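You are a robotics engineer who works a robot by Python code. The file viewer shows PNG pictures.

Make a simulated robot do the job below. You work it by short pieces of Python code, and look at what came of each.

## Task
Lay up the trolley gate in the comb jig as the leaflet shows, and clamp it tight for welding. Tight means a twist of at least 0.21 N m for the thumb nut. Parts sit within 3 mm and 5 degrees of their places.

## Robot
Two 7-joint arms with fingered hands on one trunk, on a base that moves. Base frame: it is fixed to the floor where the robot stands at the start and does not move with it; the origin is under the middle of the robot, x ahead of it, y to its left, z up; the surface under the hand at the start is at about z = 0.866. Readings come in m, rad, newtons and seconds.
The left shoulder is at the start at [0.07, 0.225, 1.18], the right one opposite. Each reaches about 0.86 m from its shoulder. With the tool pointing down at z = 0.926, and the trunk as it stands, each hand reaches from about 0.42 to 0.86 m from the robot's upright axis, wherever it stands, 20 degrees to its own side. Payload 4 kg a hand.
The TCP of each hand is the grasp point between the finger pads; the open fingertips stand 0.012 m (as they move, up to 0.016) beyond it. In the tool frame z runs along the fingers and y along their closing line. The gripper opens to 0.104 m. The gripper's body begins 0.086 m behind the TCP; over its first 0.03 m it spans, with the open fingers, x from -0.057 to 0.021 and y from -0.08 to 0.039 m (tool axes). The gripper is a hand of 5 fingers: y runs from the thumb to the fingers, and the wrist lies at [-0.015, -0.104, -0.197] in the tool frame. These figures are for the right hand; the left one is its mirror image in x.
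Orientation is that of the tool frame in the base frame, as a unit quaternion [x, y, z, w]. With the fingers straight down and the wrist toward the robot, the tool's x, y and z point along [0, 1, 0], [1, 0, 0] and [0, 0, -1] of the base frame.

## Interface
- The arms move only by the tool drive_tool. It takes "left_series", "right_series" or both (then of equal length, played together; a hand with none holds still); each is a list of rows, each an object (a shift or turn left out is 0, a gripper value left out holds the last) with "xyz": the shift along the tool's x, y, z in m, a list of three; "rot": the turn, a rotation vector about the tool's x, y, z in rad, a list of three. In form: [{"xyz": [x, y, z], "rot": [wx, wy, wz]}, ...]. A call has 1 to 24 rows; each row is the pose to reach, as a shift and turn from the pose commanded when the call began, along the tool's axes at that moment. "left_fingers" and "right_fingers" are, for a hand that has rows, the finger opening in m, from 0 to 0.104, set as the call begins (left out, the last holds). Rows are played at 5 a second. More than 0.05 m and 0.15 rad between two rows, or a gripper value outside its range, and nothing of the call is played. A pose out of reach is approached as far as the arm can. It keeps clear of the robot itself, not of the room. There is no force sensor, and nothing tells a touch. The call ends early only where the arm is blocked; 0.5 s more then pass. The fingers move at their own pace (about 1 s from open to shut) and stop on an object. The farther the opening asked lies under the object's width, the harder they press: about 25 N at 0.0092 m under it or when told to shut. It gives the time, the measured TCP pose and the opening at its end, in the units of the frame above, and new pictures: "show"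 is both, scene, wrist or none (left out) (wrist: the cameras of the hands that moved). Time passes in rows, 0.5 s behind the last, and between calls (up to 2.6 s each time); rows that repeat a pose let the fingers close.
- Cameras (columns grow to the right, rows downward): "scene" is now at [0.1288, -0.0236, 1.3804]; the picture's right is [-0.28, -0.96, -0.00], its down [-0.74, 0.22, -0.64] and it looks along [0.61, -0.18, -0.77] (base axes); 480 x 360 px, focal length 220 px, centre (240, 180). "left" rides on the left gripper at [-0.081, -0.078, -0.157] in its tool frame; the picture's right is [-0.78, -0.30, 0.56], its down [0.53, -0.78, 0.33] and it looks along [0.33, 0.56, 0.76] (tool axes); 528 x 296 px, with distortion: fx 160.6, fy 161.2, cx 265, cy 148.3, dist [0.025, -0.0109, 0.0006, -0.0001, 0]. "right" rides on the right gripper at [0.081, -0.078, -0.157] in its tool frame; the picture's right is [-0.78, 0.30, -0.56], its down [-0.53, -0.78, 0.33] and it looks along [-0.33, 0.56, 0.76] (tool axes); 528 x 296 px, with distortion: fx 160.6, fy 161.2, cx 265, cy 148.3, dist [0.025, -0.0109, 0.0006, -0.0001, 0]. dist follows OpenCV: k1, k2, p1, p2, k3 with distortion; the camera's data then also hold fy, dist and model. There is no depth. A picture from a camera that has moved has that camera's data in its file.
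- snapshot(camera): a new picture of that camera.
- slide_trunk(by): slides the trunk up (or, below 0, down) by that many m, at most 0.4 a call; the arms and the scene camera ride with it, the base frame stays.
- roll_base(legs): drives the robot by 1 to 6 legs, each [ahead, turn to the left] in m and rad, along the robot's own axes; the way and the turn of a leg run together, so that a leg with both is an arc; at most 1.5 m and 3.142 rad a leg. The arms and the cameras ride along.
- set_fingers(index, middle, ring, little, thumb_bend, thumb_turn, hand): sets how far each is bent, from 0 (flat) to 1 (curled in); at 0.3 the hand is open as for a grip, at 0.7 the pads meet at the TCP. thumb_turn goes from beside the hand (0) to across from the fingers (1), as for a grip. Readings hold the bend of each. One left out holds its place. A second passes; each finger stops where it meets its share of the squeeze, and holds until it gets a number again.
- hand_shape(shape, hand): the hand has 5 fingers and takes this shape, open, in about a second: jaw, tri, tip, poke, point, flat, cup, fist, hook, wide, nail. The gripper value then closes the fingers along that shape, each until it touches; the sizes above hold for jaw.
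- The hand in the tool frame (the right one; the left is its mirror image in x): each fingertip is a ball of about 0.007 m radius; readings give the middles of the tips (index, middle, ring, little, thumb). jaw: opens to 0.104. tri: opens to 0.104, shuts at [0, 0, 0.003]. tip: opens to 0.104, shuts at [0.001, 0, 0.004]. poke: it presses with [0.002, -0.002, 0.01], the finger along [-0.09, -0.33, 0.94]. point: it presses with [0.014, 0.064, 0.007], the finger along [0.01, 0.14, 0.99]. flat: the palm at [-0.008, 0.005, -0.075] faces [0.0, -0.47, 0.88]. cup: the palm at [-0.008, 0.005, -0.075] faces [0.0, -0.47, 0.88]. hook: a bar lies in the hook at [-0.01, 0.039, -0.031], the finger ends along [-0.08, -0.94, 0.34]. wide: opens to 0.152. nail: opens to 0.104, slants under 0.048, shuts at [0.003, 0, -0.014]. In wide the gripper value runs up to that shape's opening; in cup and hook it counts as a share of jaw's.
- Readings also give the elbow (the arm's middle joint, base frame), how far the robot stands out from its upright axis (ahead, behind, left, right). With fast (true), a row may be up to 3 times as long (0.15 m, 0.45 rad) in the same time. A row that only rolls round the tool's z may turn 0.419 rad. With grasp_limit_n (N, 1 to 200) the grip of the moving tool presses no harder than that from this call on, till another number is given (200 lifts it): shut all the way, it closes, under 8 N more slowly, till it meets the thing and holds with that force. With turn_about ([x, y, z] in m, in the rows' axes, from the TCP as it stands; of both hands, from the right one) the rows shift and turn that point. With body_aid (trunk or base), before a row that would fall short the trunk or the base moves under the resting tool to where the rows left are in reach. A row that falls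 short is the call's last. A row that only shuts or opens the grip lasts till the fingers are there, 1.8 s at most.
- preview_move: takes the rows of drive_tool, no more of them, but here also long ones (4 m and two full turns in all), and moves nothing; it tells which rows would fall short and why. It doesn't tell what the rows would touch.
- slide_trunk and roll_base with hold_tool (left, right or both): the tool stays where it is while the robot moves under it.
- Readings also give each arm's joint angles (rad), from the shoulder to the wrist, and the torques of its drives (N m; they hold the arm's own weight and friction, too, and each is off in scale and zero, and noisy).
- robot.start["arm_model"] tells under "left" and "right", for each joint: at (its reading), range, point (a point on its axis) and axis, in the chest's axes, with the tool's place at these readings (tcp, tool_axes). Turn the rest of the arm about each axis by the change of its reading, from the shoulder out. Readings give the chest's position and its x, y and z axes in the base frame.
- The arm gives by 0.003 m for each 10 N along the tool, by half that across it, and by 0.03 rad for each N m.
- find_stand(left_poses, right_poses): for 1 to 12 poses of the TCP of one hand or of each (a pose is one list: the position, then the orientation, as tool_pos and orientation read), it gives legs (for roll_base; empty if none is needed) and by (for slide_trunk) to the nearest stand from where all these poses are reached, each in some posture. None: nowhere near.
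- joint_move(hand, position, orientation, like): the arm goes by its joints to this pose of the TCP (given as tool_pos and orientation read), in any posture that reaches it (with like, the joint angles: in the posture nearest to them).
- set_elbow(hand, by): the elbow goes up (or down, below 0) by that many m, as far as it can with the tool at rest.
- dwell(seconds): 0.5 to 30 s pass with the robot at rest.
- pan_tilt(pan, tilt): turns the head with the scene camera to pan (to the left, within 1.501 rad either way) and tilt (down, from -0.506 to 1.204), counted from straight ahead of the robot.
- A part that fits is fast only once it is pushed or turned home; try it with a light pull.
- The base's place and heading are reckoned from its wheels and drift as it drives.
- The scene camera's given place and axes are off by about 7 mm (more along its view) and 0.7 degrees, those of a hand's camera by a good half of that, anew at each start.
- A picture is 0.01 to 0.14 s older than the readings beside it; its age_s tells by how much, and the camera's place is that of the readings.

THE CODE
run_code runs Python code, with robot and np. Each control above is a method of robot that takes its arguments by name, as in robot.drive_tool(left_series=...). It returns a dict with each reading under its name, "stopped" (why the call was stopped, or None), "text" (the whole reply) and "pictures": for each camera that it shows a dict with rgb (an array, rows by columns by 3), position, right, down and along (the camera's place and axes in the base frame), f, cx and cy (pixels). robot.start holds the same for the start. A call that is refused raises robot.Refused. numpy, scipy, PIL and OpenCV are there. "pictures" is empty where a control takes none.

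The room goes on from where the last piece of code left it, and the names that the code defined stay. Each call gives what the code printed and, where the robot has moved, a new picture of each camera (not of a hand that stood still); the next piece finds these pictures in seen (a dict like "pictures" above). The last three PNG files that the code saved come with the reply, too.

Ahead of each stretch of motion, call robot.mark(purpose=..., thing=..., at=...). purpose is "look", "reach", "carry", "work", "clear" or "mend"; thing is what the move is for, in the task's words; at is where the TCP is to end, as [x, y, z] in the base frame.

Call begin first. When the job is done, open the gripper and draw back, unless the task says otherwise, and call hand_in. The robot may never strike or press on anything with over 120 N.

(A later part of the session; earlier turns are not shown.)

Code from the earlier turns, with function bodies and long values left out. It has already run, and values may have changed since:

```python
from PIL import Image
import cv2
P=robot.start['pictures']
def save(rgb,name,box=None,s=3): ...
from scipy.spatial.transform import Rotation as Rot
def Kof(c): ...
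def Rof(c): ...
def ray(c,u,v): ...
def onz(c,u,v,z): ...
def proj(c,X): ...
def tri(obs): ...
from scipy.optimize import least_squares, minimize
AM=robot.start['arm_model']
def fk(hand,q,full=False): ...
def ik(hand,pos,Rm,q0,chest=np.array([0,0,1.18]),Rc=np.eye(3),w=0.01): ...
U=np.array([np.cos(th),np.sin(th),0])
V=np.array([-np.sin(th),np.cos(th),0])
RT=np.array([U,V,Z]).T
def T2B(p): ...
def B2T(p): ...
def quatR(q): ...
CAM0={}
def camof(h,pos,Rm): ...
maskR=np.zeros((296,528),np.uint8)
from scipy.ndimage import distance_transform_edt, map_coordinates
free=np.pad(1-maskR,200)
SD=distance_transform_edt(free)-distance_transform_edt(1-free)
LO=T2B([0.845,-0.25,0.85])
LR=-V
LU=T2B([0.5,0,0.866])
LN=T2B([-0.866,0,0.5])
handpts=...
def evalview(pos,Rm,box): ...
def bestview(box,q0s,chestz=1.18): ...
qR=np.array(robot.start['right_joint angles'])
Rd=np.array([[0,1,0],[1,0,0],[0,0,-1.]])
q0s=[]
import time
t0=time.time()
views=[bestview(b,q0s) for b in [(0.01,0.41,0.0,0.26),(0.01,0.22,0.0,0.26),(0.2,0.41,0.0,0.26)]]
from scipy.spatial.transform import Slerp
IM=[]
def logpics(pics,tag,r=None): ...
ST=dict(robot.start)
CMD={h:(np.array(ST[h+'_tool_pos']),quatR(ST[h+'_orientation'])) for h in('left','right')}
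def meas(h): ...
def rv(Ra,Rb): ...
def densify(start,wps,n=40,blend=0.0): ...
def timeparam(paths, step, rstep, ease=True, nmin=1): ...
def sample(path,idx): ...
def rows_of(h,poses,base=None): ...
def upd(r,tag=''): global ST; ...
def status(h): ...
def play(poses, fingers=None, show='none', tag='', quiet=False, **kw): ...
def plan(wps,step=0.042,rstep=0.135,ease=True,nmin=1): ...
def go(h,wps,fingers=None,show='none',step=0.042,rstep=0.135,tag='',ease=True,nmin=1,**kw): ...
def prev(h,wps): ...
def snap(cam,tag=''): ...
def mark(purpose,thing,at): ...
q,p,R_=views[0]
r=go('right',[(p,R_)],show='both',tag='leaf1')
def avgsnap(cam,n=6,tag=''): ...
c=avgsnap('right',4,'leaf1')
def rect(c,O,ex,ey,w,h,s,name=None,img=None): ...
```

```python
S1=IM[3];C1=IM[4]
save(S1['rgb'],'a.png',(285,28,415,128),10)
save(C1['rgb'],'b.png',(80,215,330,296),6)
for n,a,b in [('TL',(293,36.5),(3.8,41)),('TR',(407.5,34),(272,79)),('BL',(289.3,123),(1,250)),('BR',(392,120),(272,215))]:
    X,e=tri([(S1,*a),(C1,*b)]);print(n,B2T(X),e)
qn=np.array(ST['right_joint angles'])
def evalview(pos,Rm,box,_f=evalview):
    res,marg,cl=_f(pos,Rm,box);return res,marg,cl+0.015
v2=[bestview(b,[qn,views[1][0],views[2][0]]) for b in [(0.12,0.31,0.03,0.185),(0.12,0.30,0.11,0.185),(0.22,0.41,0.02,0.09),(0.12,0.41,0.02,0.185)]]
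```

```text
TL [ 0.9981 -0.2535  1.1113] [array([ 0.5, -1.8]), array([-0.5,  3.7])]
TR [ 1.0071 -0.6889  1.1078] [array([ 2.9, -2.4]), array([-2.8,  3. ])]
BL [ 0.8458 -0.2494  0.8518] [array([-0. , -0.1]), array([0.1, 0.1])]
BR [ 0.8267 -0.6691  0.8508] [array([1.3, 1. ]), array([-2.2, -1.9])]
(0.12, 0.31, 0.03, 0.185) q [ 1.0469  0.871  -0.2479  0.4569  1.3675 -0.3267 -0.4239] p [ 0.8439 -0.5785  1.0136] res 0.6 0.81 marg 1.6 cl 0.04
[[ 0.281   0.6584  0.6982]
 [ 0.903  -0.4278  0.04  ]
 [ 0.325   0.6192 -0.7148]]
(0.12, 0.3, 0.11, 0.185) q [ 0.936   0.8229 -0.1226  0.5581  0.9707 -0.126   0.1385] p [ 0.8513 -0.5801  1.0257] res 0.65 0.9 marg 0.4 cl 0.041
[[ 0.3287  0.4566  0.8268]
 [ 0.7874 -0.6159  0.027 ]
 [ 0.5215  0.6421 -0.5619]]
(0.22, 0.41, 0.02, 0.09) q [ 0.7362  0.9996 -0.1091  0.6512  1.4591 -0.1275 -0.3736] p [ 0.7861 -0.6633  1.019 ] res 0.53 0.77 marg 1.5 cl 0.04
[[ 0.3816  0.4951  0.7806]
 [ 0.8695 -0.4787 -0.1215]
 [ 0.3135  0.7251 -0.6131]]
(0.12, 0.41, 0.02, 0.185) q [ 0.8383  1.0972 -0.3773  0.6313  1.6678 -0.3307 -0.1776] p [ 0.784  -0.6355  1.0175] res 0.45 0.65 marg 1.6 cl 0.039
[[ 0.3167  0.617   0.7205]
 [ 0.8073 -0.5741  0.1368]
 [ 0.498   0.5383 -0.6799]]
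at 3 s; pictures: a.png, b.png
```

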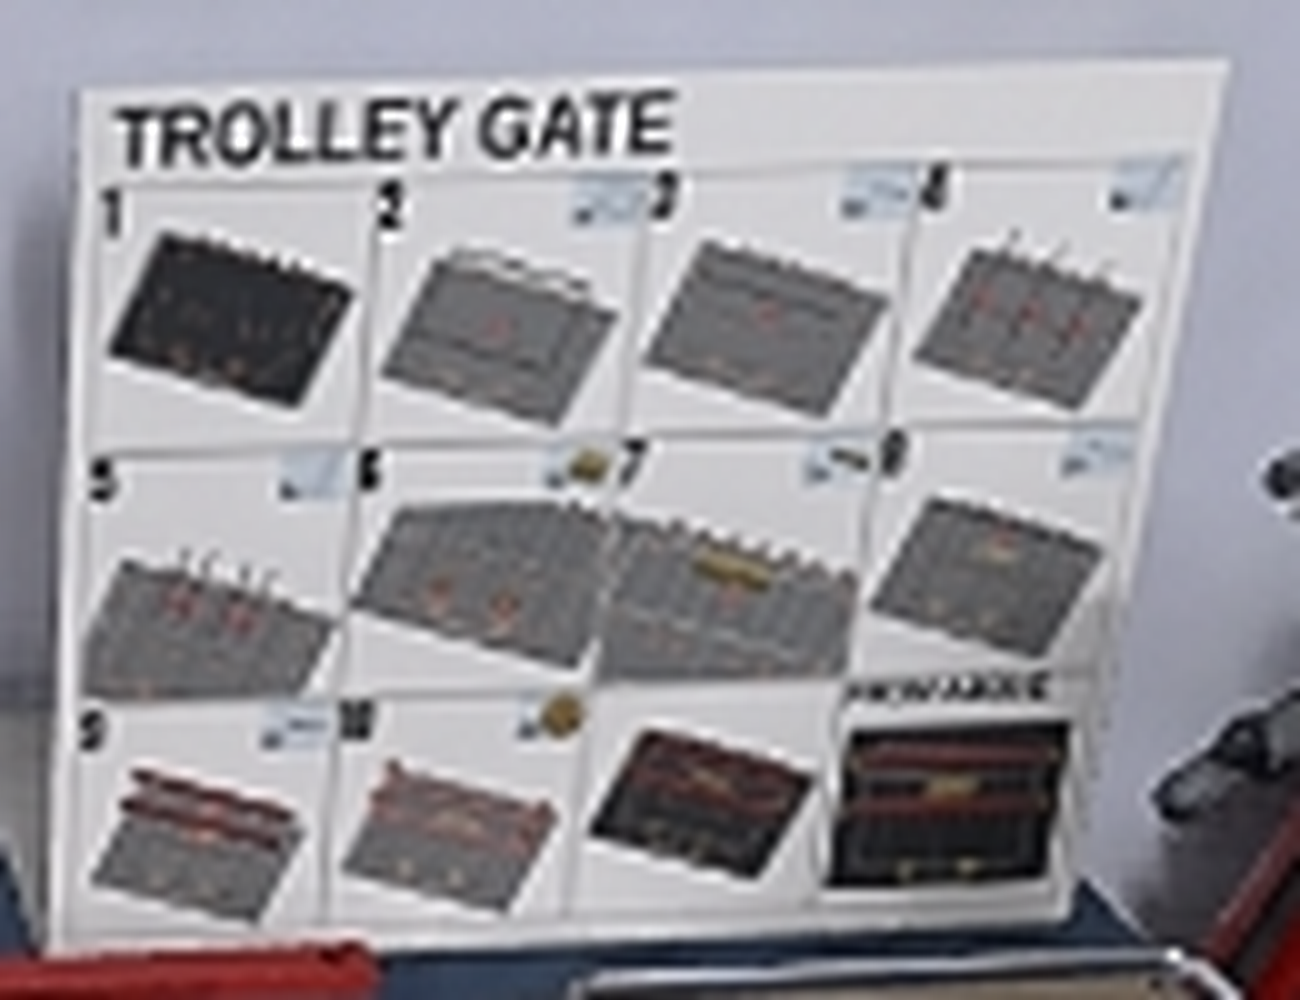

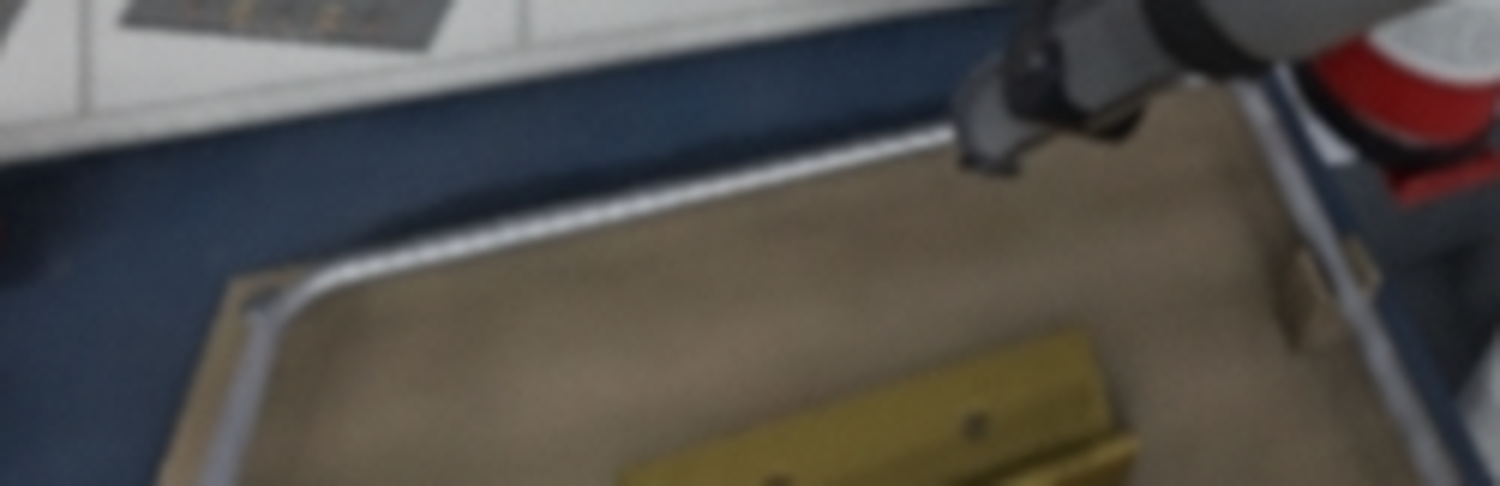

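```python
q,p,R_=v2[0]
p=p-0.005*U
mark('look','leaflet',p)
r=go('right',[(p,R_)],show='wrist',tag='leaf2',step=0.03)
C2=IM[-1]
o=rect(C2,LO+0.10*LR+0.0*LU,LR,LU,0.33,0.2,5000,'a.png')
```

```text
R t=4.3 T=[ 0.8416 -0.5768  1.013 ] err_mm=[ 2.7  1.7 -0.6] rot=[ 0.006  0.002 -0.002] gap=0.1036 q=[1.063, 0.953, -0.592, 0.508, 1.583, -0.246, -0.3]
pics [(6, 'right')]
at 4 s; pictures: scene, right, a.png
```

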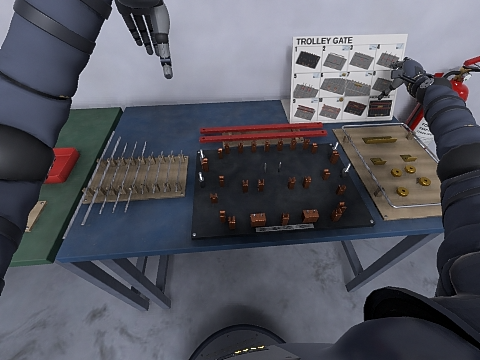

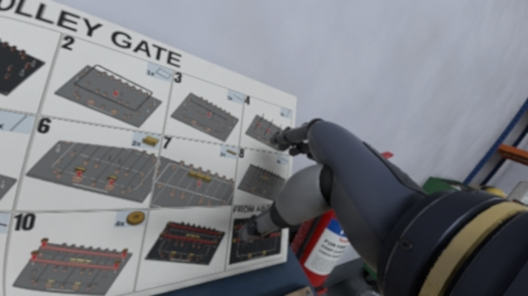

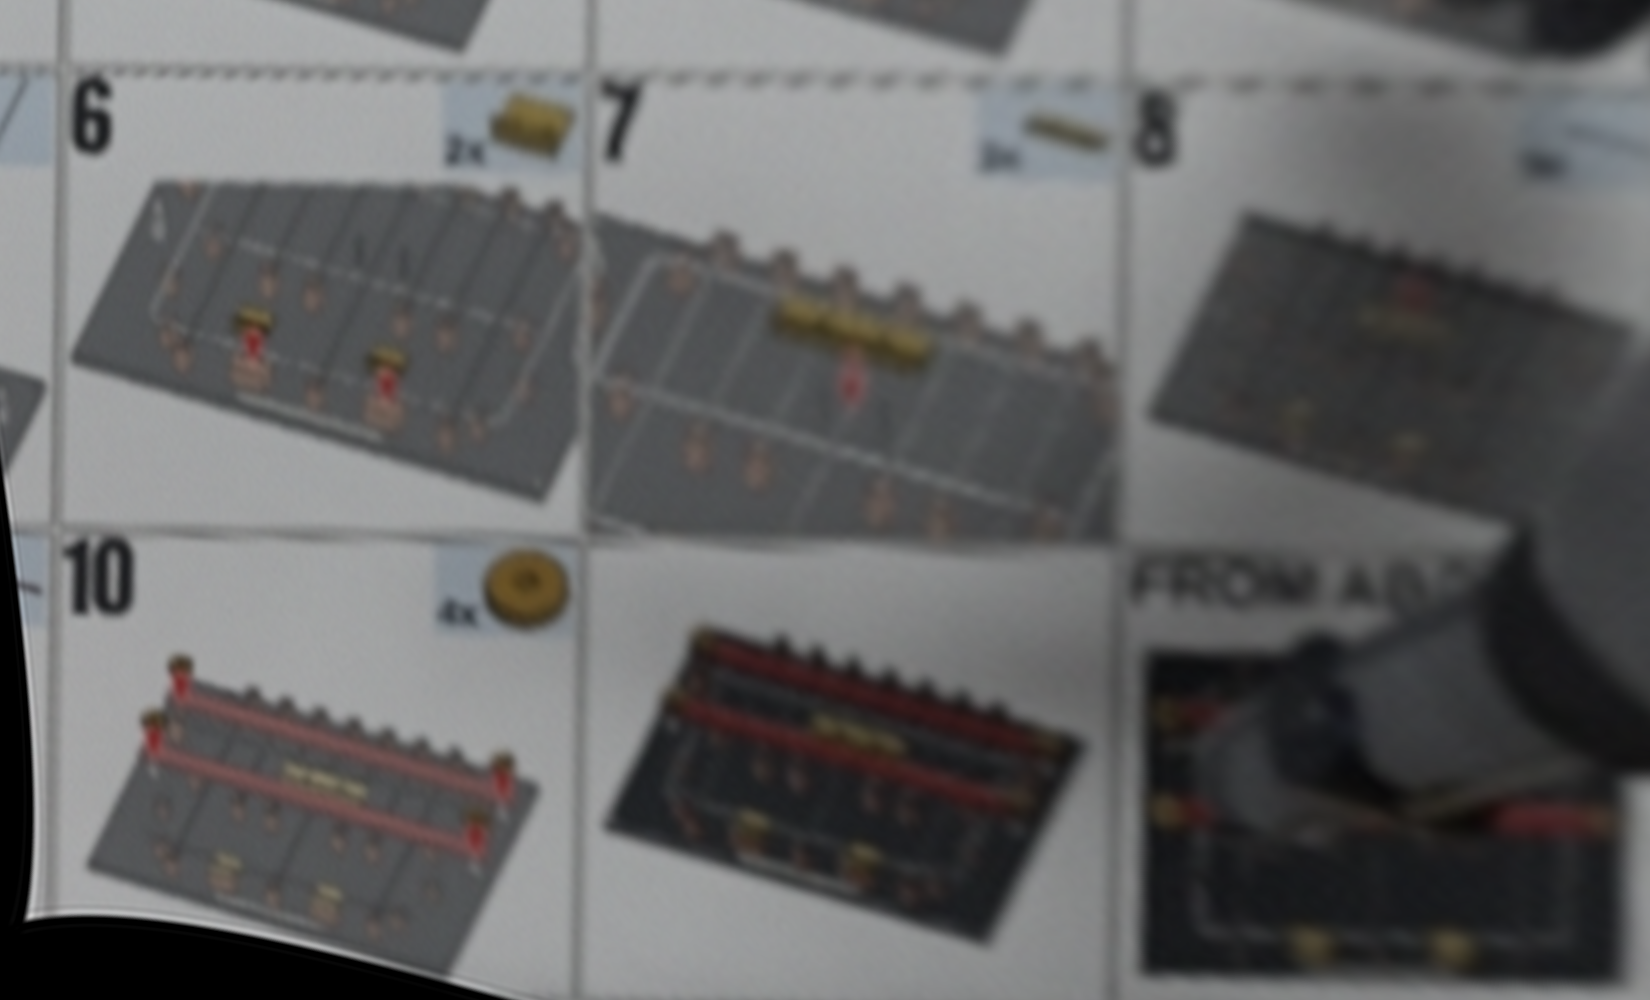

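```python
def stack(cam,n=10,tag=''):
    cs=[robot.snapshot(camera=cam) for i in range(n)]
    ids=upd(cs[-1],tag);c=IM[ids[0]]
    c['avg']=np.mean([x['pictures'][cam]['rgb'].astype(float) for x in cs],0)
    return c
def deconv(img,sig=0.9,k=0.01):
    pad=16;im=np.pad(img.astype(float),((pad,pad),(pad,pad),(0,0)),mode='reflect')
    fy=np.fft.fftfreq(im.shape[0])[:,None];fx=np.fft.fftfreq(im.shape[1])[None]
    H=np.exp(-2*np.pi**2*sig**2*(fx**2+fy**2));G=H*(1+k)/(H**2+k)
    o=np.real(np.fft.ifft2(np.fft.fft2(im,axes=(0,1))*G[...,None],axes=(0,1)))
    return o[pad:-pad,pad:-pad]
C2=stack('right',24,'leaf2')
d=deconv(C2['avg'],1.0,0.006)*1.6
o=rect(C2,LO+0.105*LR+0.09*LU,LR,LU,0.225,0.1,8000,'a.png',img=d)
o=rect(C2,LO+0.105*LR+0.18*LU,LR,LU,0.32,0.1,6000,'b.png',img=d)
o=rect(C2,LO+0.105*LR+0.0*LU,LR,LU,0.33,0.1,6000,'c.png',img=d*1.3)
```

```text
at 4 s; pictures: a.png, b.png, c.png
```

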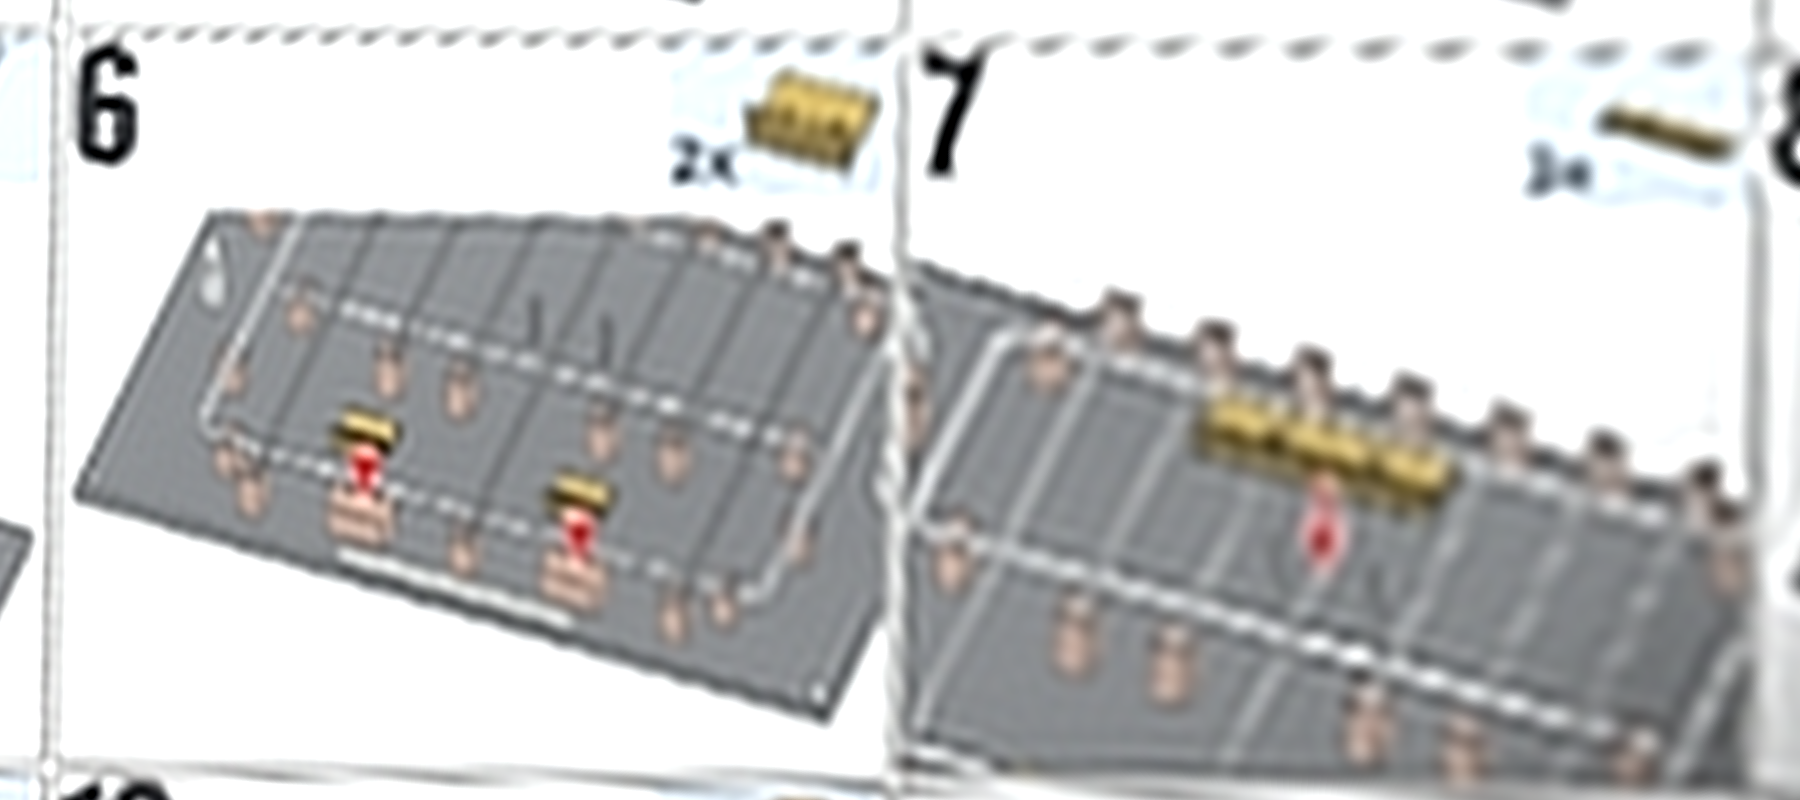

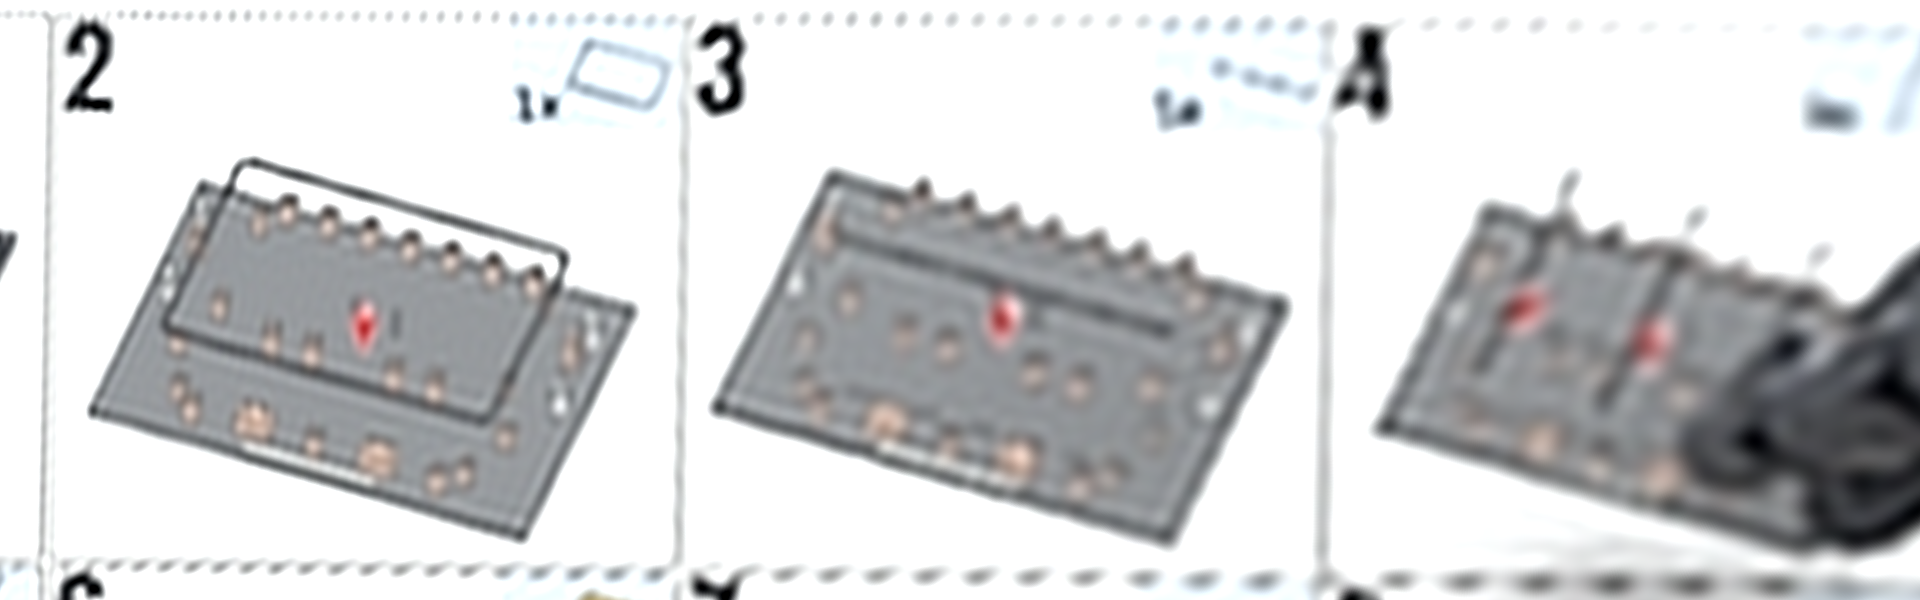

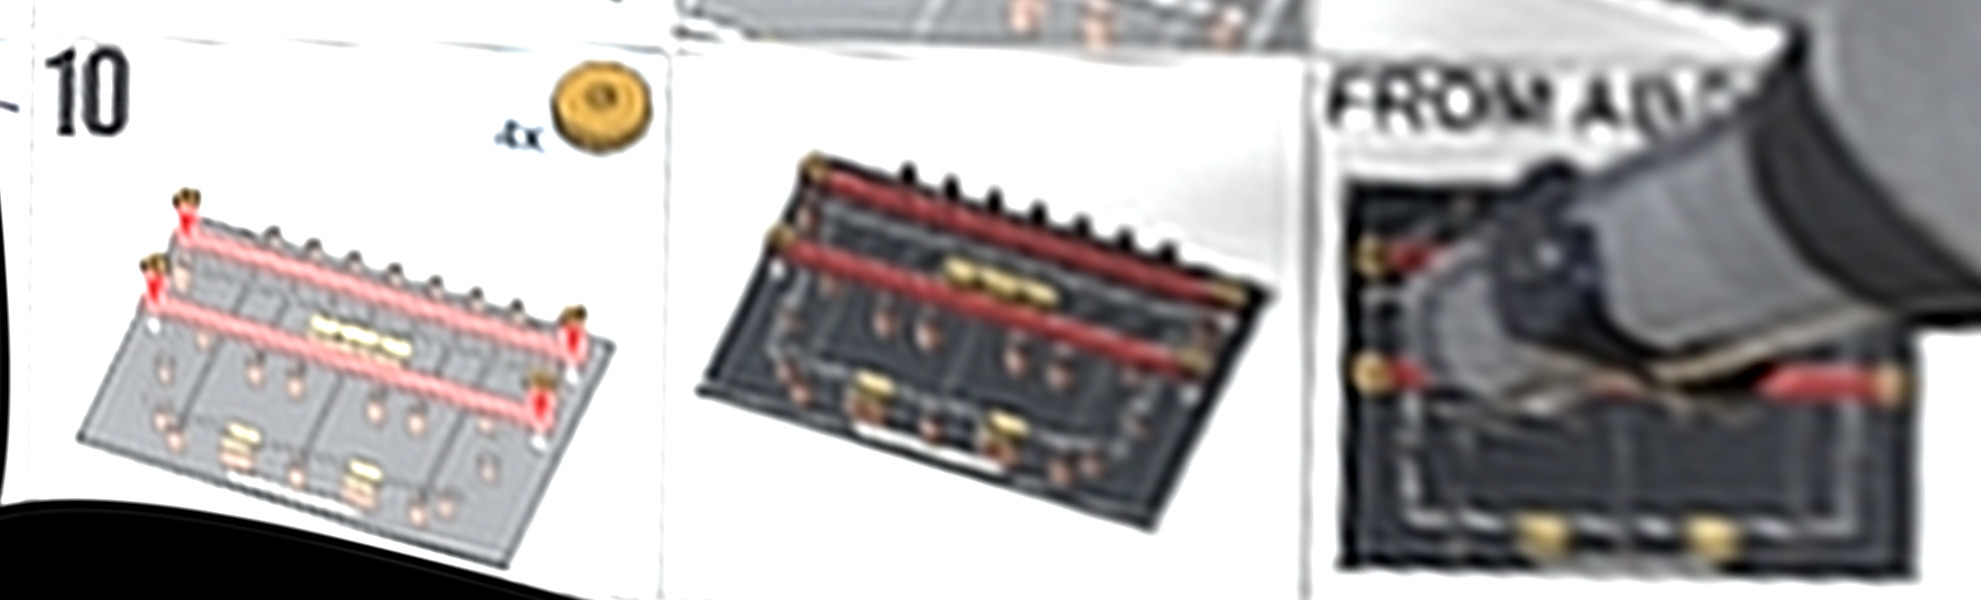

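```python
from PIL import ImageDraw
def zoom(c,box,s,name,gain=1.0,dec=None,pts=None,grid=True,lines=None):
    im=c.get('avg',c['rgb']).astype(float)
    if dec: im=deconv(im,*dec)
    im=np.clip(255*(np.clip(im*gain,0,255)/255)**0.8,0,255).astype(np.uint8)
    I=Image.fromarray(im).crop(box).resize(((box[2]-box[0])*s,(box[3]-box[1])*s),Image.BICUBIC)
    d=ImageDraw.Draw(I)
    if grid:
        for x in range((box[0]+9)//10*10,box[2],10):
            d.line([((x-box[0])*s,0),((x-box[0])*s,8)],fill=(255,255,0));d.text(((x-box[0])*s+2,8),str(x),fill=(255,255,0))
        for y in range((box[1]+9)//10*10,box[3],10):
            d.line([(0,(y-box[1])*s),(8,(y-box[1])*s)],fill=(255,255,0));d.text((10,(y-box[1])*s-5),str(y),fill=(255,255,0))
    if pts is not None:
        for u,v in np.atleast_2d(pts):
            x,y=(u-box[0])*s,(v-box[1])*s;d.line([(x-4,y),(x+4,y)],fill=(0,255,0));d.line([(x,y-4),(x,y+4)],fill=(0,255,0))
    for l in (lines or []):
        d.line([((u-box[0])*s,(v-box[1])*s) for u,v in l],fill=(0,255,0))
    if name: I.save(name)
    return I
S2=stack('scene',16,'s2')
zoom(S2,(185,135,385,245),9,'a.png',1.5)
zoom(IM[3],(320,110,480,230),10,'b.png',1.2)
zoom(S2,(70,120,200,235),10,'c.png',1.3)
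for c in (IM[0],IM[3],S2): print(c['position'],c['along'],c['right'])
```

```text
[ 0.1288 -0.0236  1.3804] [ 0.6122 -0.1819 -0.7695] [-0.2849 -0.9586 -0.0001]
[ 0.1284 -0.0234  1.3801] [ 0.6125 -0.182  -0.7693] [-0.2849 -0.9586  0.    ]
[ 0.1286 -0.0238  1.3801] [ 0.6124 -0.1817 -0.7694] [-0.2849 -0.9586 -0.0003]
at 4 s; pictures: a.png, b.png, c.png
```

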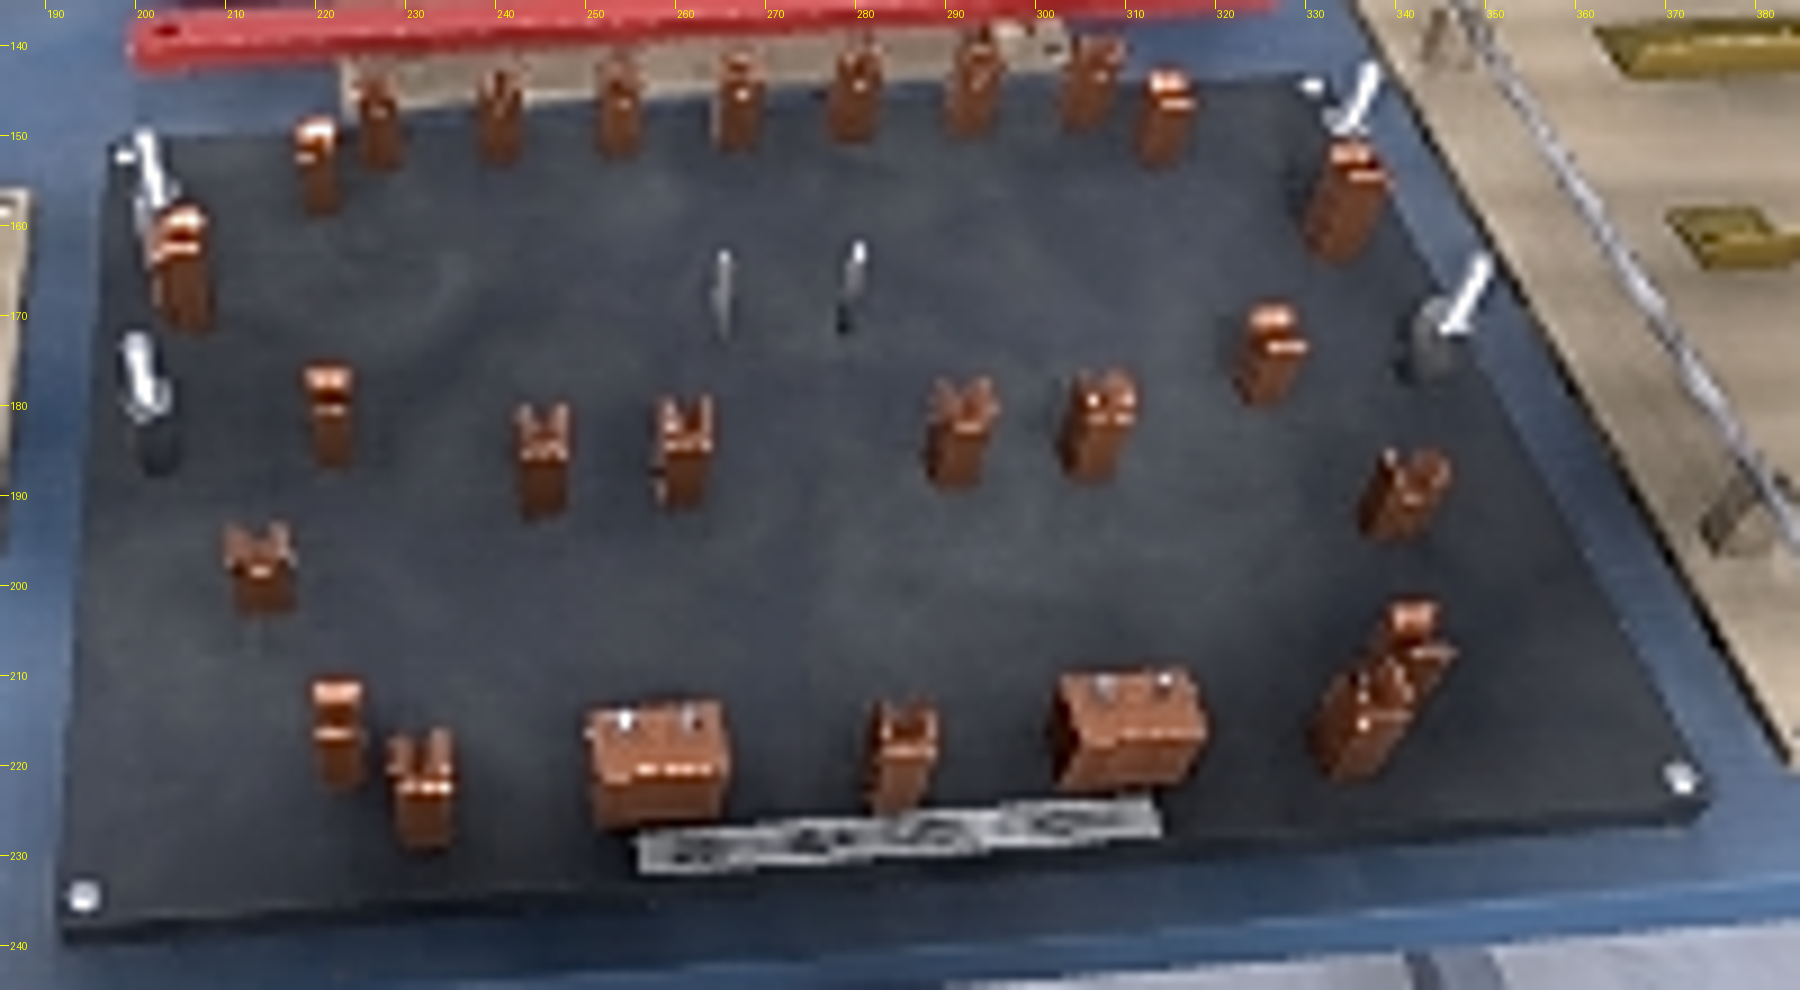

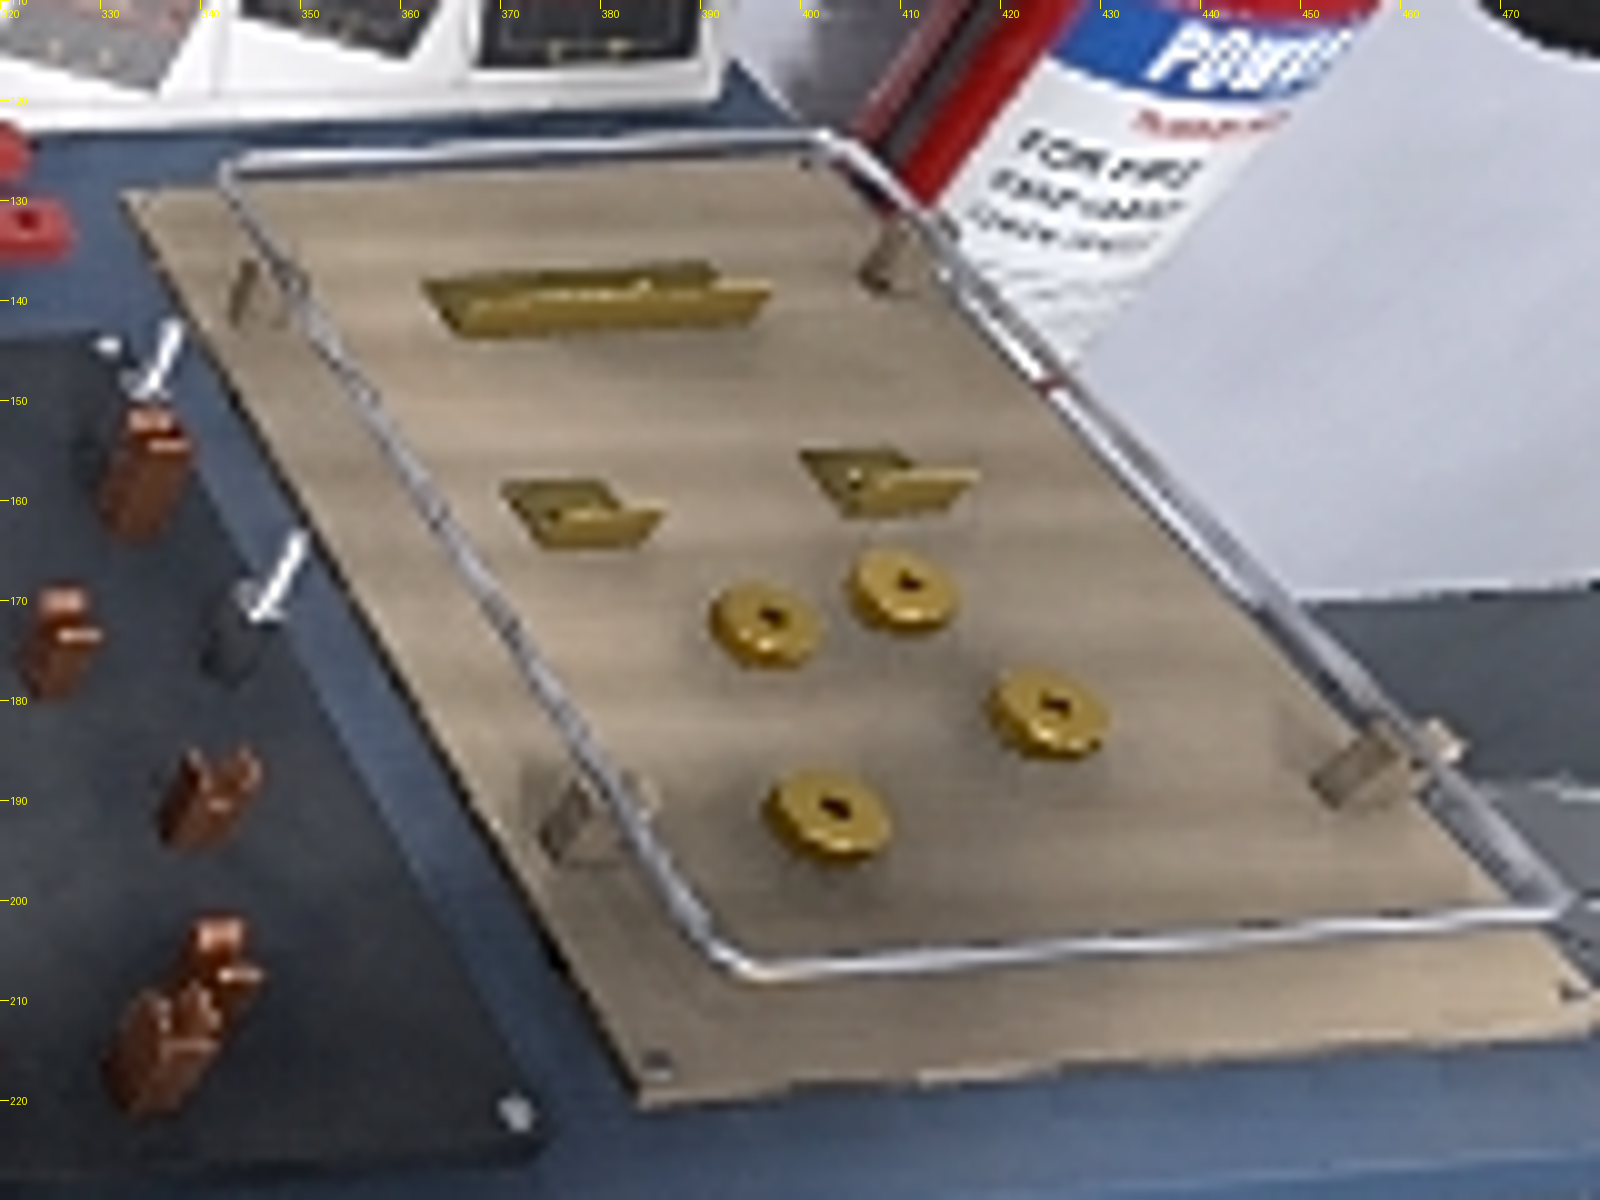

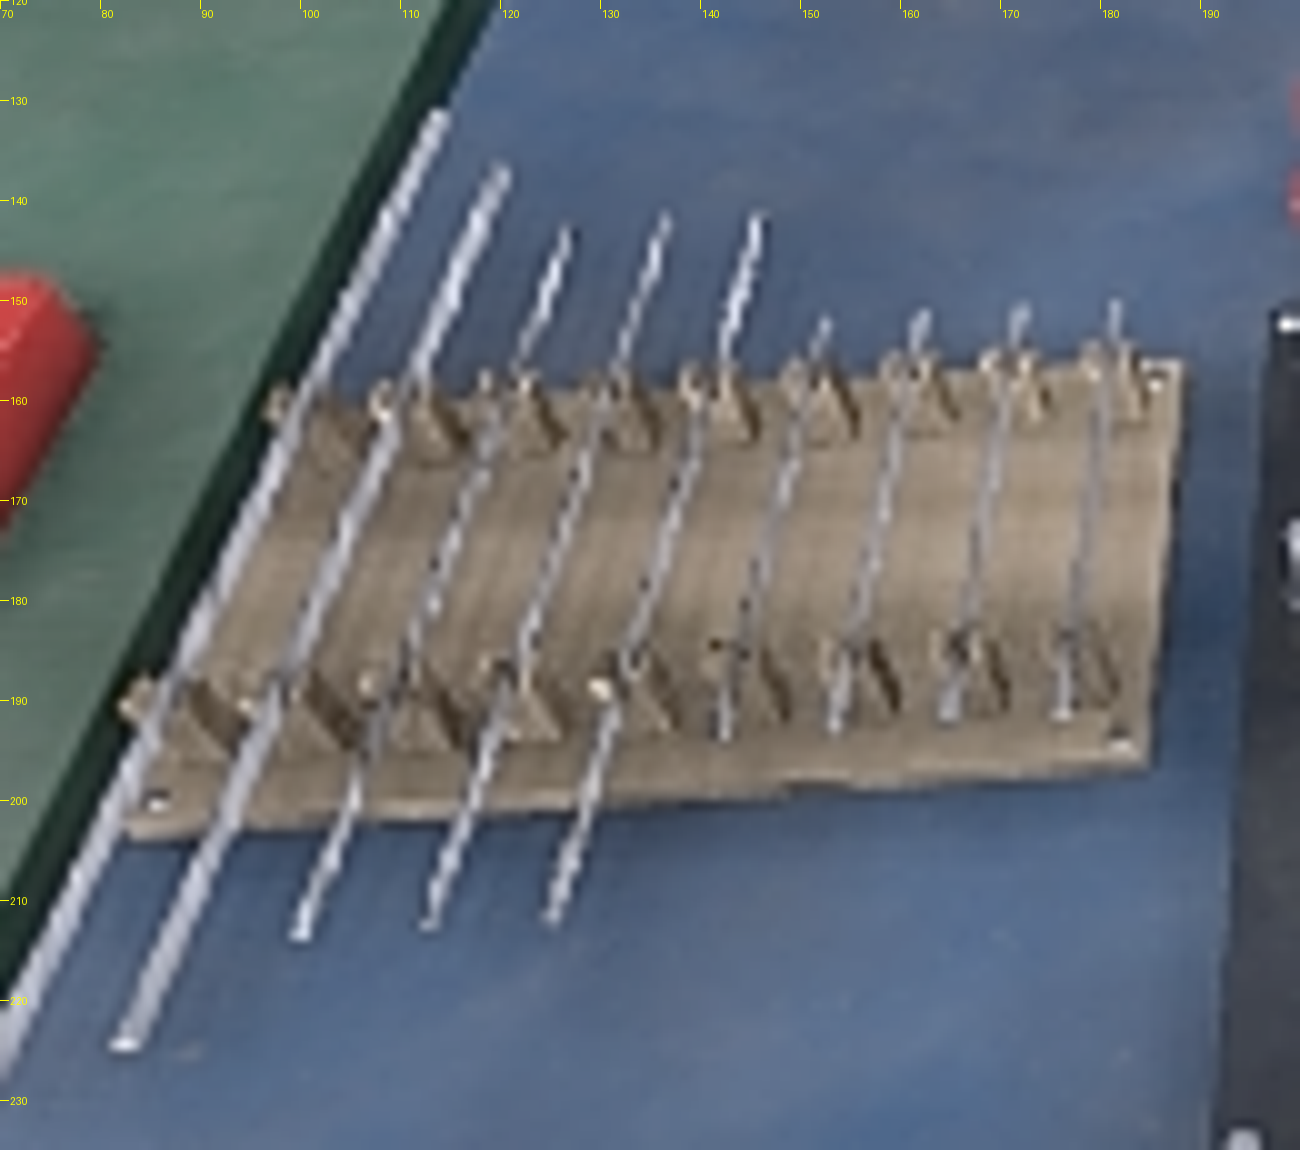

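```python
def TT(c,u,v,z): return np.round(B2T(onz(c,u,v,z)),4)
for n,(u,v,z) in dict(frFL=(393.8,207.6,.888),frFR=(477.3,201,.888),frBL=(341,126,.888),frBR=(403.5,123.3,.888),
  pBL=(220,151,.895),pBR=(315,145,.895),pML=(221.5,178.7,.895),pMR=(327,171.8,.895),pFL=(222.5,214,.895),pFR=(342.5,205.3,.895),sL=(213.7,195,.895),sR=(342,186.5,.895),
  hL=(205,160.5,.908),hR=(336,153,.908),b1=(226.7,145,.9),b7=(307,141,.9),f1=(231.7,219,.9),f7=(338,211.5,.9),m2=(245.3,182,.9),m6=(308,178.5,.9),
  stBL=(201,150.3,.92),stFL=(200,173,.92),stBR=(337.3,142.5,.92),stFR=(349.7,164,.92),
  r1n=(69,225,.888),r1f=(114,131.3,.888),r2n=(82.5,224.3,.888),r2f=(120.3,137,.888),r3n=(100,213.5,.888),r3f=(126.8,143,.888),r9n=(176.2,191.5,.888),r9f=(181.6,150.2,.888),
  plate=(382,143,.86),tab1=(378,164,.86),tab2=(409,161,.86),n1=(397,171.6,.868),n2=(410.8,168.2,.868),n3=(425.6,180.5,.868),n4=(403.5,190.7,.868)).items():
    print(n,TT(S2,u,v,z))
```

```text
frFL [ 0.4119 -0.4242  0.888 ]
frFR [ 0.4141 -0.6588  0.888 ]
frBL [ 0.7635 -0.4158  0.888 ]
frBR [ 0.761  -0.6515  0.888 ]
pBL [0.658  0.0261 0.895 ]
pBR [ 0.6619 -0.2865  0.895 ]
pML [0.5413 0.0243 0.895 ]
pMR [ 0.5431 -0.2868  0.895 ]
pFL [0.424  0.0248 0.895 ]
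pFR [ 0.4253 -0.2883  0.895 ]
sL [0.4853 0.0468 0.895 ]
sR [ 0.486  -0.3103  0.895 ]
hL [0.6058 0.0713 0.908 ]
hR [ 0.6062 -0.3326  0.908 ]
b1 [0.6794 0.0035 0.9   ]
b7 [ 0.6781 -0.263   0.9   ]
f1 [0.405  0.0023 0.9   ]
f7 [ 0.4051 -0.267   0.9   ]
m2 [ 0.5196 -0.0423  0.9   ]
m6 [ 0.5182 -0.2214  0.9   ]
stBL [0.6386 0.0827 0.92  ]
stFL [0.5457 0.0824 0.92  ]
stBR [ 0.6405 -0.3453  0.92  ]
stFR [ 0.5462 -0.3471  0.92  ]
r1n [0.4271 0.4058 0.888 ]
r1f [0.798  0.3999 0.888 ]
r2n [0.4264 0.3731 0.888 ]
r2f [0.764  0.3691 0.888 ]
r3n [0.4549 0.3398 0.888 ]
r3f [0.7301 0.3389 0.888 ]
r9n [0.5107 0.1514 0.888 ]
r9f [0.6794 0.1515 0.888 ]
plate [ 0.6917 -0.5485  0.86  ]
tab1 [ 0.593  -0.4849  0.86  ]
tab2 [ 0.598  -0.5934  0.86  ]
n1 [ 0.5495 -0.5207  0.868 ]
n2 [ 0.5599 -0.5718  0.868 ]
n3 [ 0.5081 -0.5874  0.868 ]
n4 [ 0.4766 -0.4999  0.868 ]
at 4 s; pictures: none, as the robot has not moved
```

```python
def Rz(a): return Rot.from_rotvec([0,0,np.radians(a)]).as_matrix()
def Rx(a): return Rot.from_rotvec([np.radians(a),0,0]).as_matrix()
def Ry(a): return Rot.from_rotvec([0,np.radians(a),0]).as_matrix()
def toolT(yaw,roll=0,pitch=0): # orientation in table frame; yaw 0: tool y along +u
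    return Rz(yaw)@Rd@Rx(roll)@Ry(pitch)
seeds=[np.array(x) for x in([0.6,0.6,-0.5,1.4,0.8,-0.5,0],[0.3,1.0,0,1.6,1.3,-0.3,0],[1.0,0.4,-0.8,1.2,1.5,0,0],[0.2,0.4,-0.3,1.6,0,-0.8,0.0])]
def tryik(h,pT,RTt,stand,cz=1.18):
    Rc=Rz(stand[2]);ch=np.array([stand[0],stand[1],cz]);best=None
    for s in seeds:
        q,e,er=ik(h,np.array(pT),RTt,s,ch,Rc)
        m=AM[h];lo,hi=np.array(m['range']).T;mg=np.minimum(q-lo,hi-q).min()
        sc=e*100+er*10-min(mg,0.4)
        if best is None or sc<best[0]: best=(sc,q,e,er,mg)
    el=Rc@fk(h,best[1],True)[2][3]+ch
    return f"e={best[2]*1000:.0f}mm er={best[3]:.2f} marg={best[4]:.2f} q={np.round(best[1],2)} elbow={np.round(el,2)}"
for stand in [(0.08,-0.28,-74),(0.10,-0.30,-60),(0.10,-0.33,-55)]:
    print(stand)
    print(' L',tryik('left',(0.762,-0.565,0.89),toolT(180),stand))
    print(' R',tryik('right',(0.412,-0.565,0.89),toolT(0),stand))
for stand in [(0.04,-0.08,0)]:
    print(stand)
    for n,h,p_,R_ in [('frL','left',(0.568,0.047,0.89),toolT(-90)),('frR','right',(0.568,-0.31,0.89),toolT(90)),('rod1','left',(0.6,0.403,0.89),toolT(-90)),('rod7','left',(0.55,-0.266,0.89),toolT(-90)),
       ('cross','left',(0.542,-0.131,0.89),toolT(0)),('tabR','right',(0.40,-0.195,0.9),toolT(0)),('tabL','right',(0.40,-0.065,0.9),toolT(0)),('plate','right',(0.69,-0.55,0.87),toolT(0)),('bar','right',(0.81,-0.25,0.875),toolT(0))]:
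        print(' ',n,tryik(h,p_,R_,stand))
for uv in[(350,289),(147,307),(163,300),(355,272),(250,325)]: print(uv,TT(S2,*uv,0.0),TT(S2,*uv,0.25))
```

```text
(0.08, -0.28, -74)
 L e=0mm er=0.00 marg=0.02 q=[ 1.16  0.98 -0.92  0.47  1.65 -1.98 -2.34] elbow=[ 0.62 -0.39  1.11]
 R e=0mm er=0.00 marg=0.30 q=[ 1.23 -0.1  -1.55  1.64  0.94 -1.06  0.49] elbow=[ 0.02 -0.69  1.07]
(0.1, -0.3, -60)
 L e=0mm er=0.00 marg=0.03 q=[ 1.31  0.63 -1.    0.34  1.56 -1.98 -2.35] elbow=[ 0.62 -0.39  1.12]
 R e=0mm er=0.00 marg=0.48 q=[ 0.74  0.08 -1.11  1.95  0.58 -1.49  0.35] elbow=[ 0.05 -0.68  0.94]
(0.1, -0.33, -55)
 L e=0mm er=0.00 marg=0.02 q=[ 1.31  0.57 -1.02  0.35  1.56 -1.99 -2.36] elbow=[ 0.62 -0.39  1.12]
 R e=0mm er=0.00 marg=0.44 q=[ 0.69  0.1  -1.1   2.04  0.49 -1.57  0.43] elbow=[ 0.07 -0.7   0.93]
(0.04, -0.08, 0)
  frL e=0mm er=0.00 marg=0.79 q=[ 1.1   0.72 -1.16  1.56  1.71 -1.22 -0.89] elbow=[0.34 0.35 1.07]
  frR e=0mm er=0.00 marg=0.43 q=[ 0.77  0.73 -0.59  1.51  1.54 -1.57 -1.08] elbow=[ 0.3  -0.52  1.01]
  rod1 e=0mm er=0.00 marg=0.23 q=[ 1.19  0.82 -0.88  0.52  1.7  -1.77 -1.89] elbow=[0.33 0.38 1.1 ]
  rod7 e=0mm er=0.00 marg=0.37 q=[ 1.26 -0.03 -1.4   1.16  1.5  -1.02 -0.49] elbow=[0.42 0.12 1.08]
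  cross e=0mm er=0.00 marg=0.27 q=[ 1.02  0.17 -1.28  1.8   0.41 -1.73  1.33] elbow=[0.39 0.18 1.01]
  tabR e=11mm er=0.05 marg=0.02 q=[ 0.76  0.65 -1.16  2.49  0.41 -1.93  1.36] elbow=[ 0.3  -0.49  0.99]
  tabL e=0mm er=0.00 marg=0.02 q=[ 0.13 -0.17 -0.87  2.28 -0.54 -1.99  0.53] elbow=[ 0.17 -0.23  0.86]
  plate e=0mm er=0.00 marg=0.93 q=[ 0.77  0.86 -0.49  1.18  0.95 -1.08 -0.  ] elbow=[ 0.28 -0.55  1.03]
  bar e=0mm er=0.00 marg=0.70 q=[ 1.28  0.3  -1.26  0.79  0.89 -0.95  0.56] elbow=[ 0.42 -0.38  1.09]
(350, 289) [ 0.4078 -0.6547  0.    ] [ 0.3576 -0.5355  0.25  ]
(147, 307) [0.4078 0.4955 0.    ] [0.3576 0.4064 0.25  ]
(163, 300) [0.4358 0.4126 0.    ] [0.3805 0.3385 0.25  ]
(355, 272) [ 0.4973 -0.7224  0.    ] [ 0.4309 -0.5909  0.25  ]
(250, 325) [ 0.2799 -0.0608  0.    ] [ 0.2529 -0.0491  0.25  ]
at 4 s; pictures: none, as the robot has not moved
```

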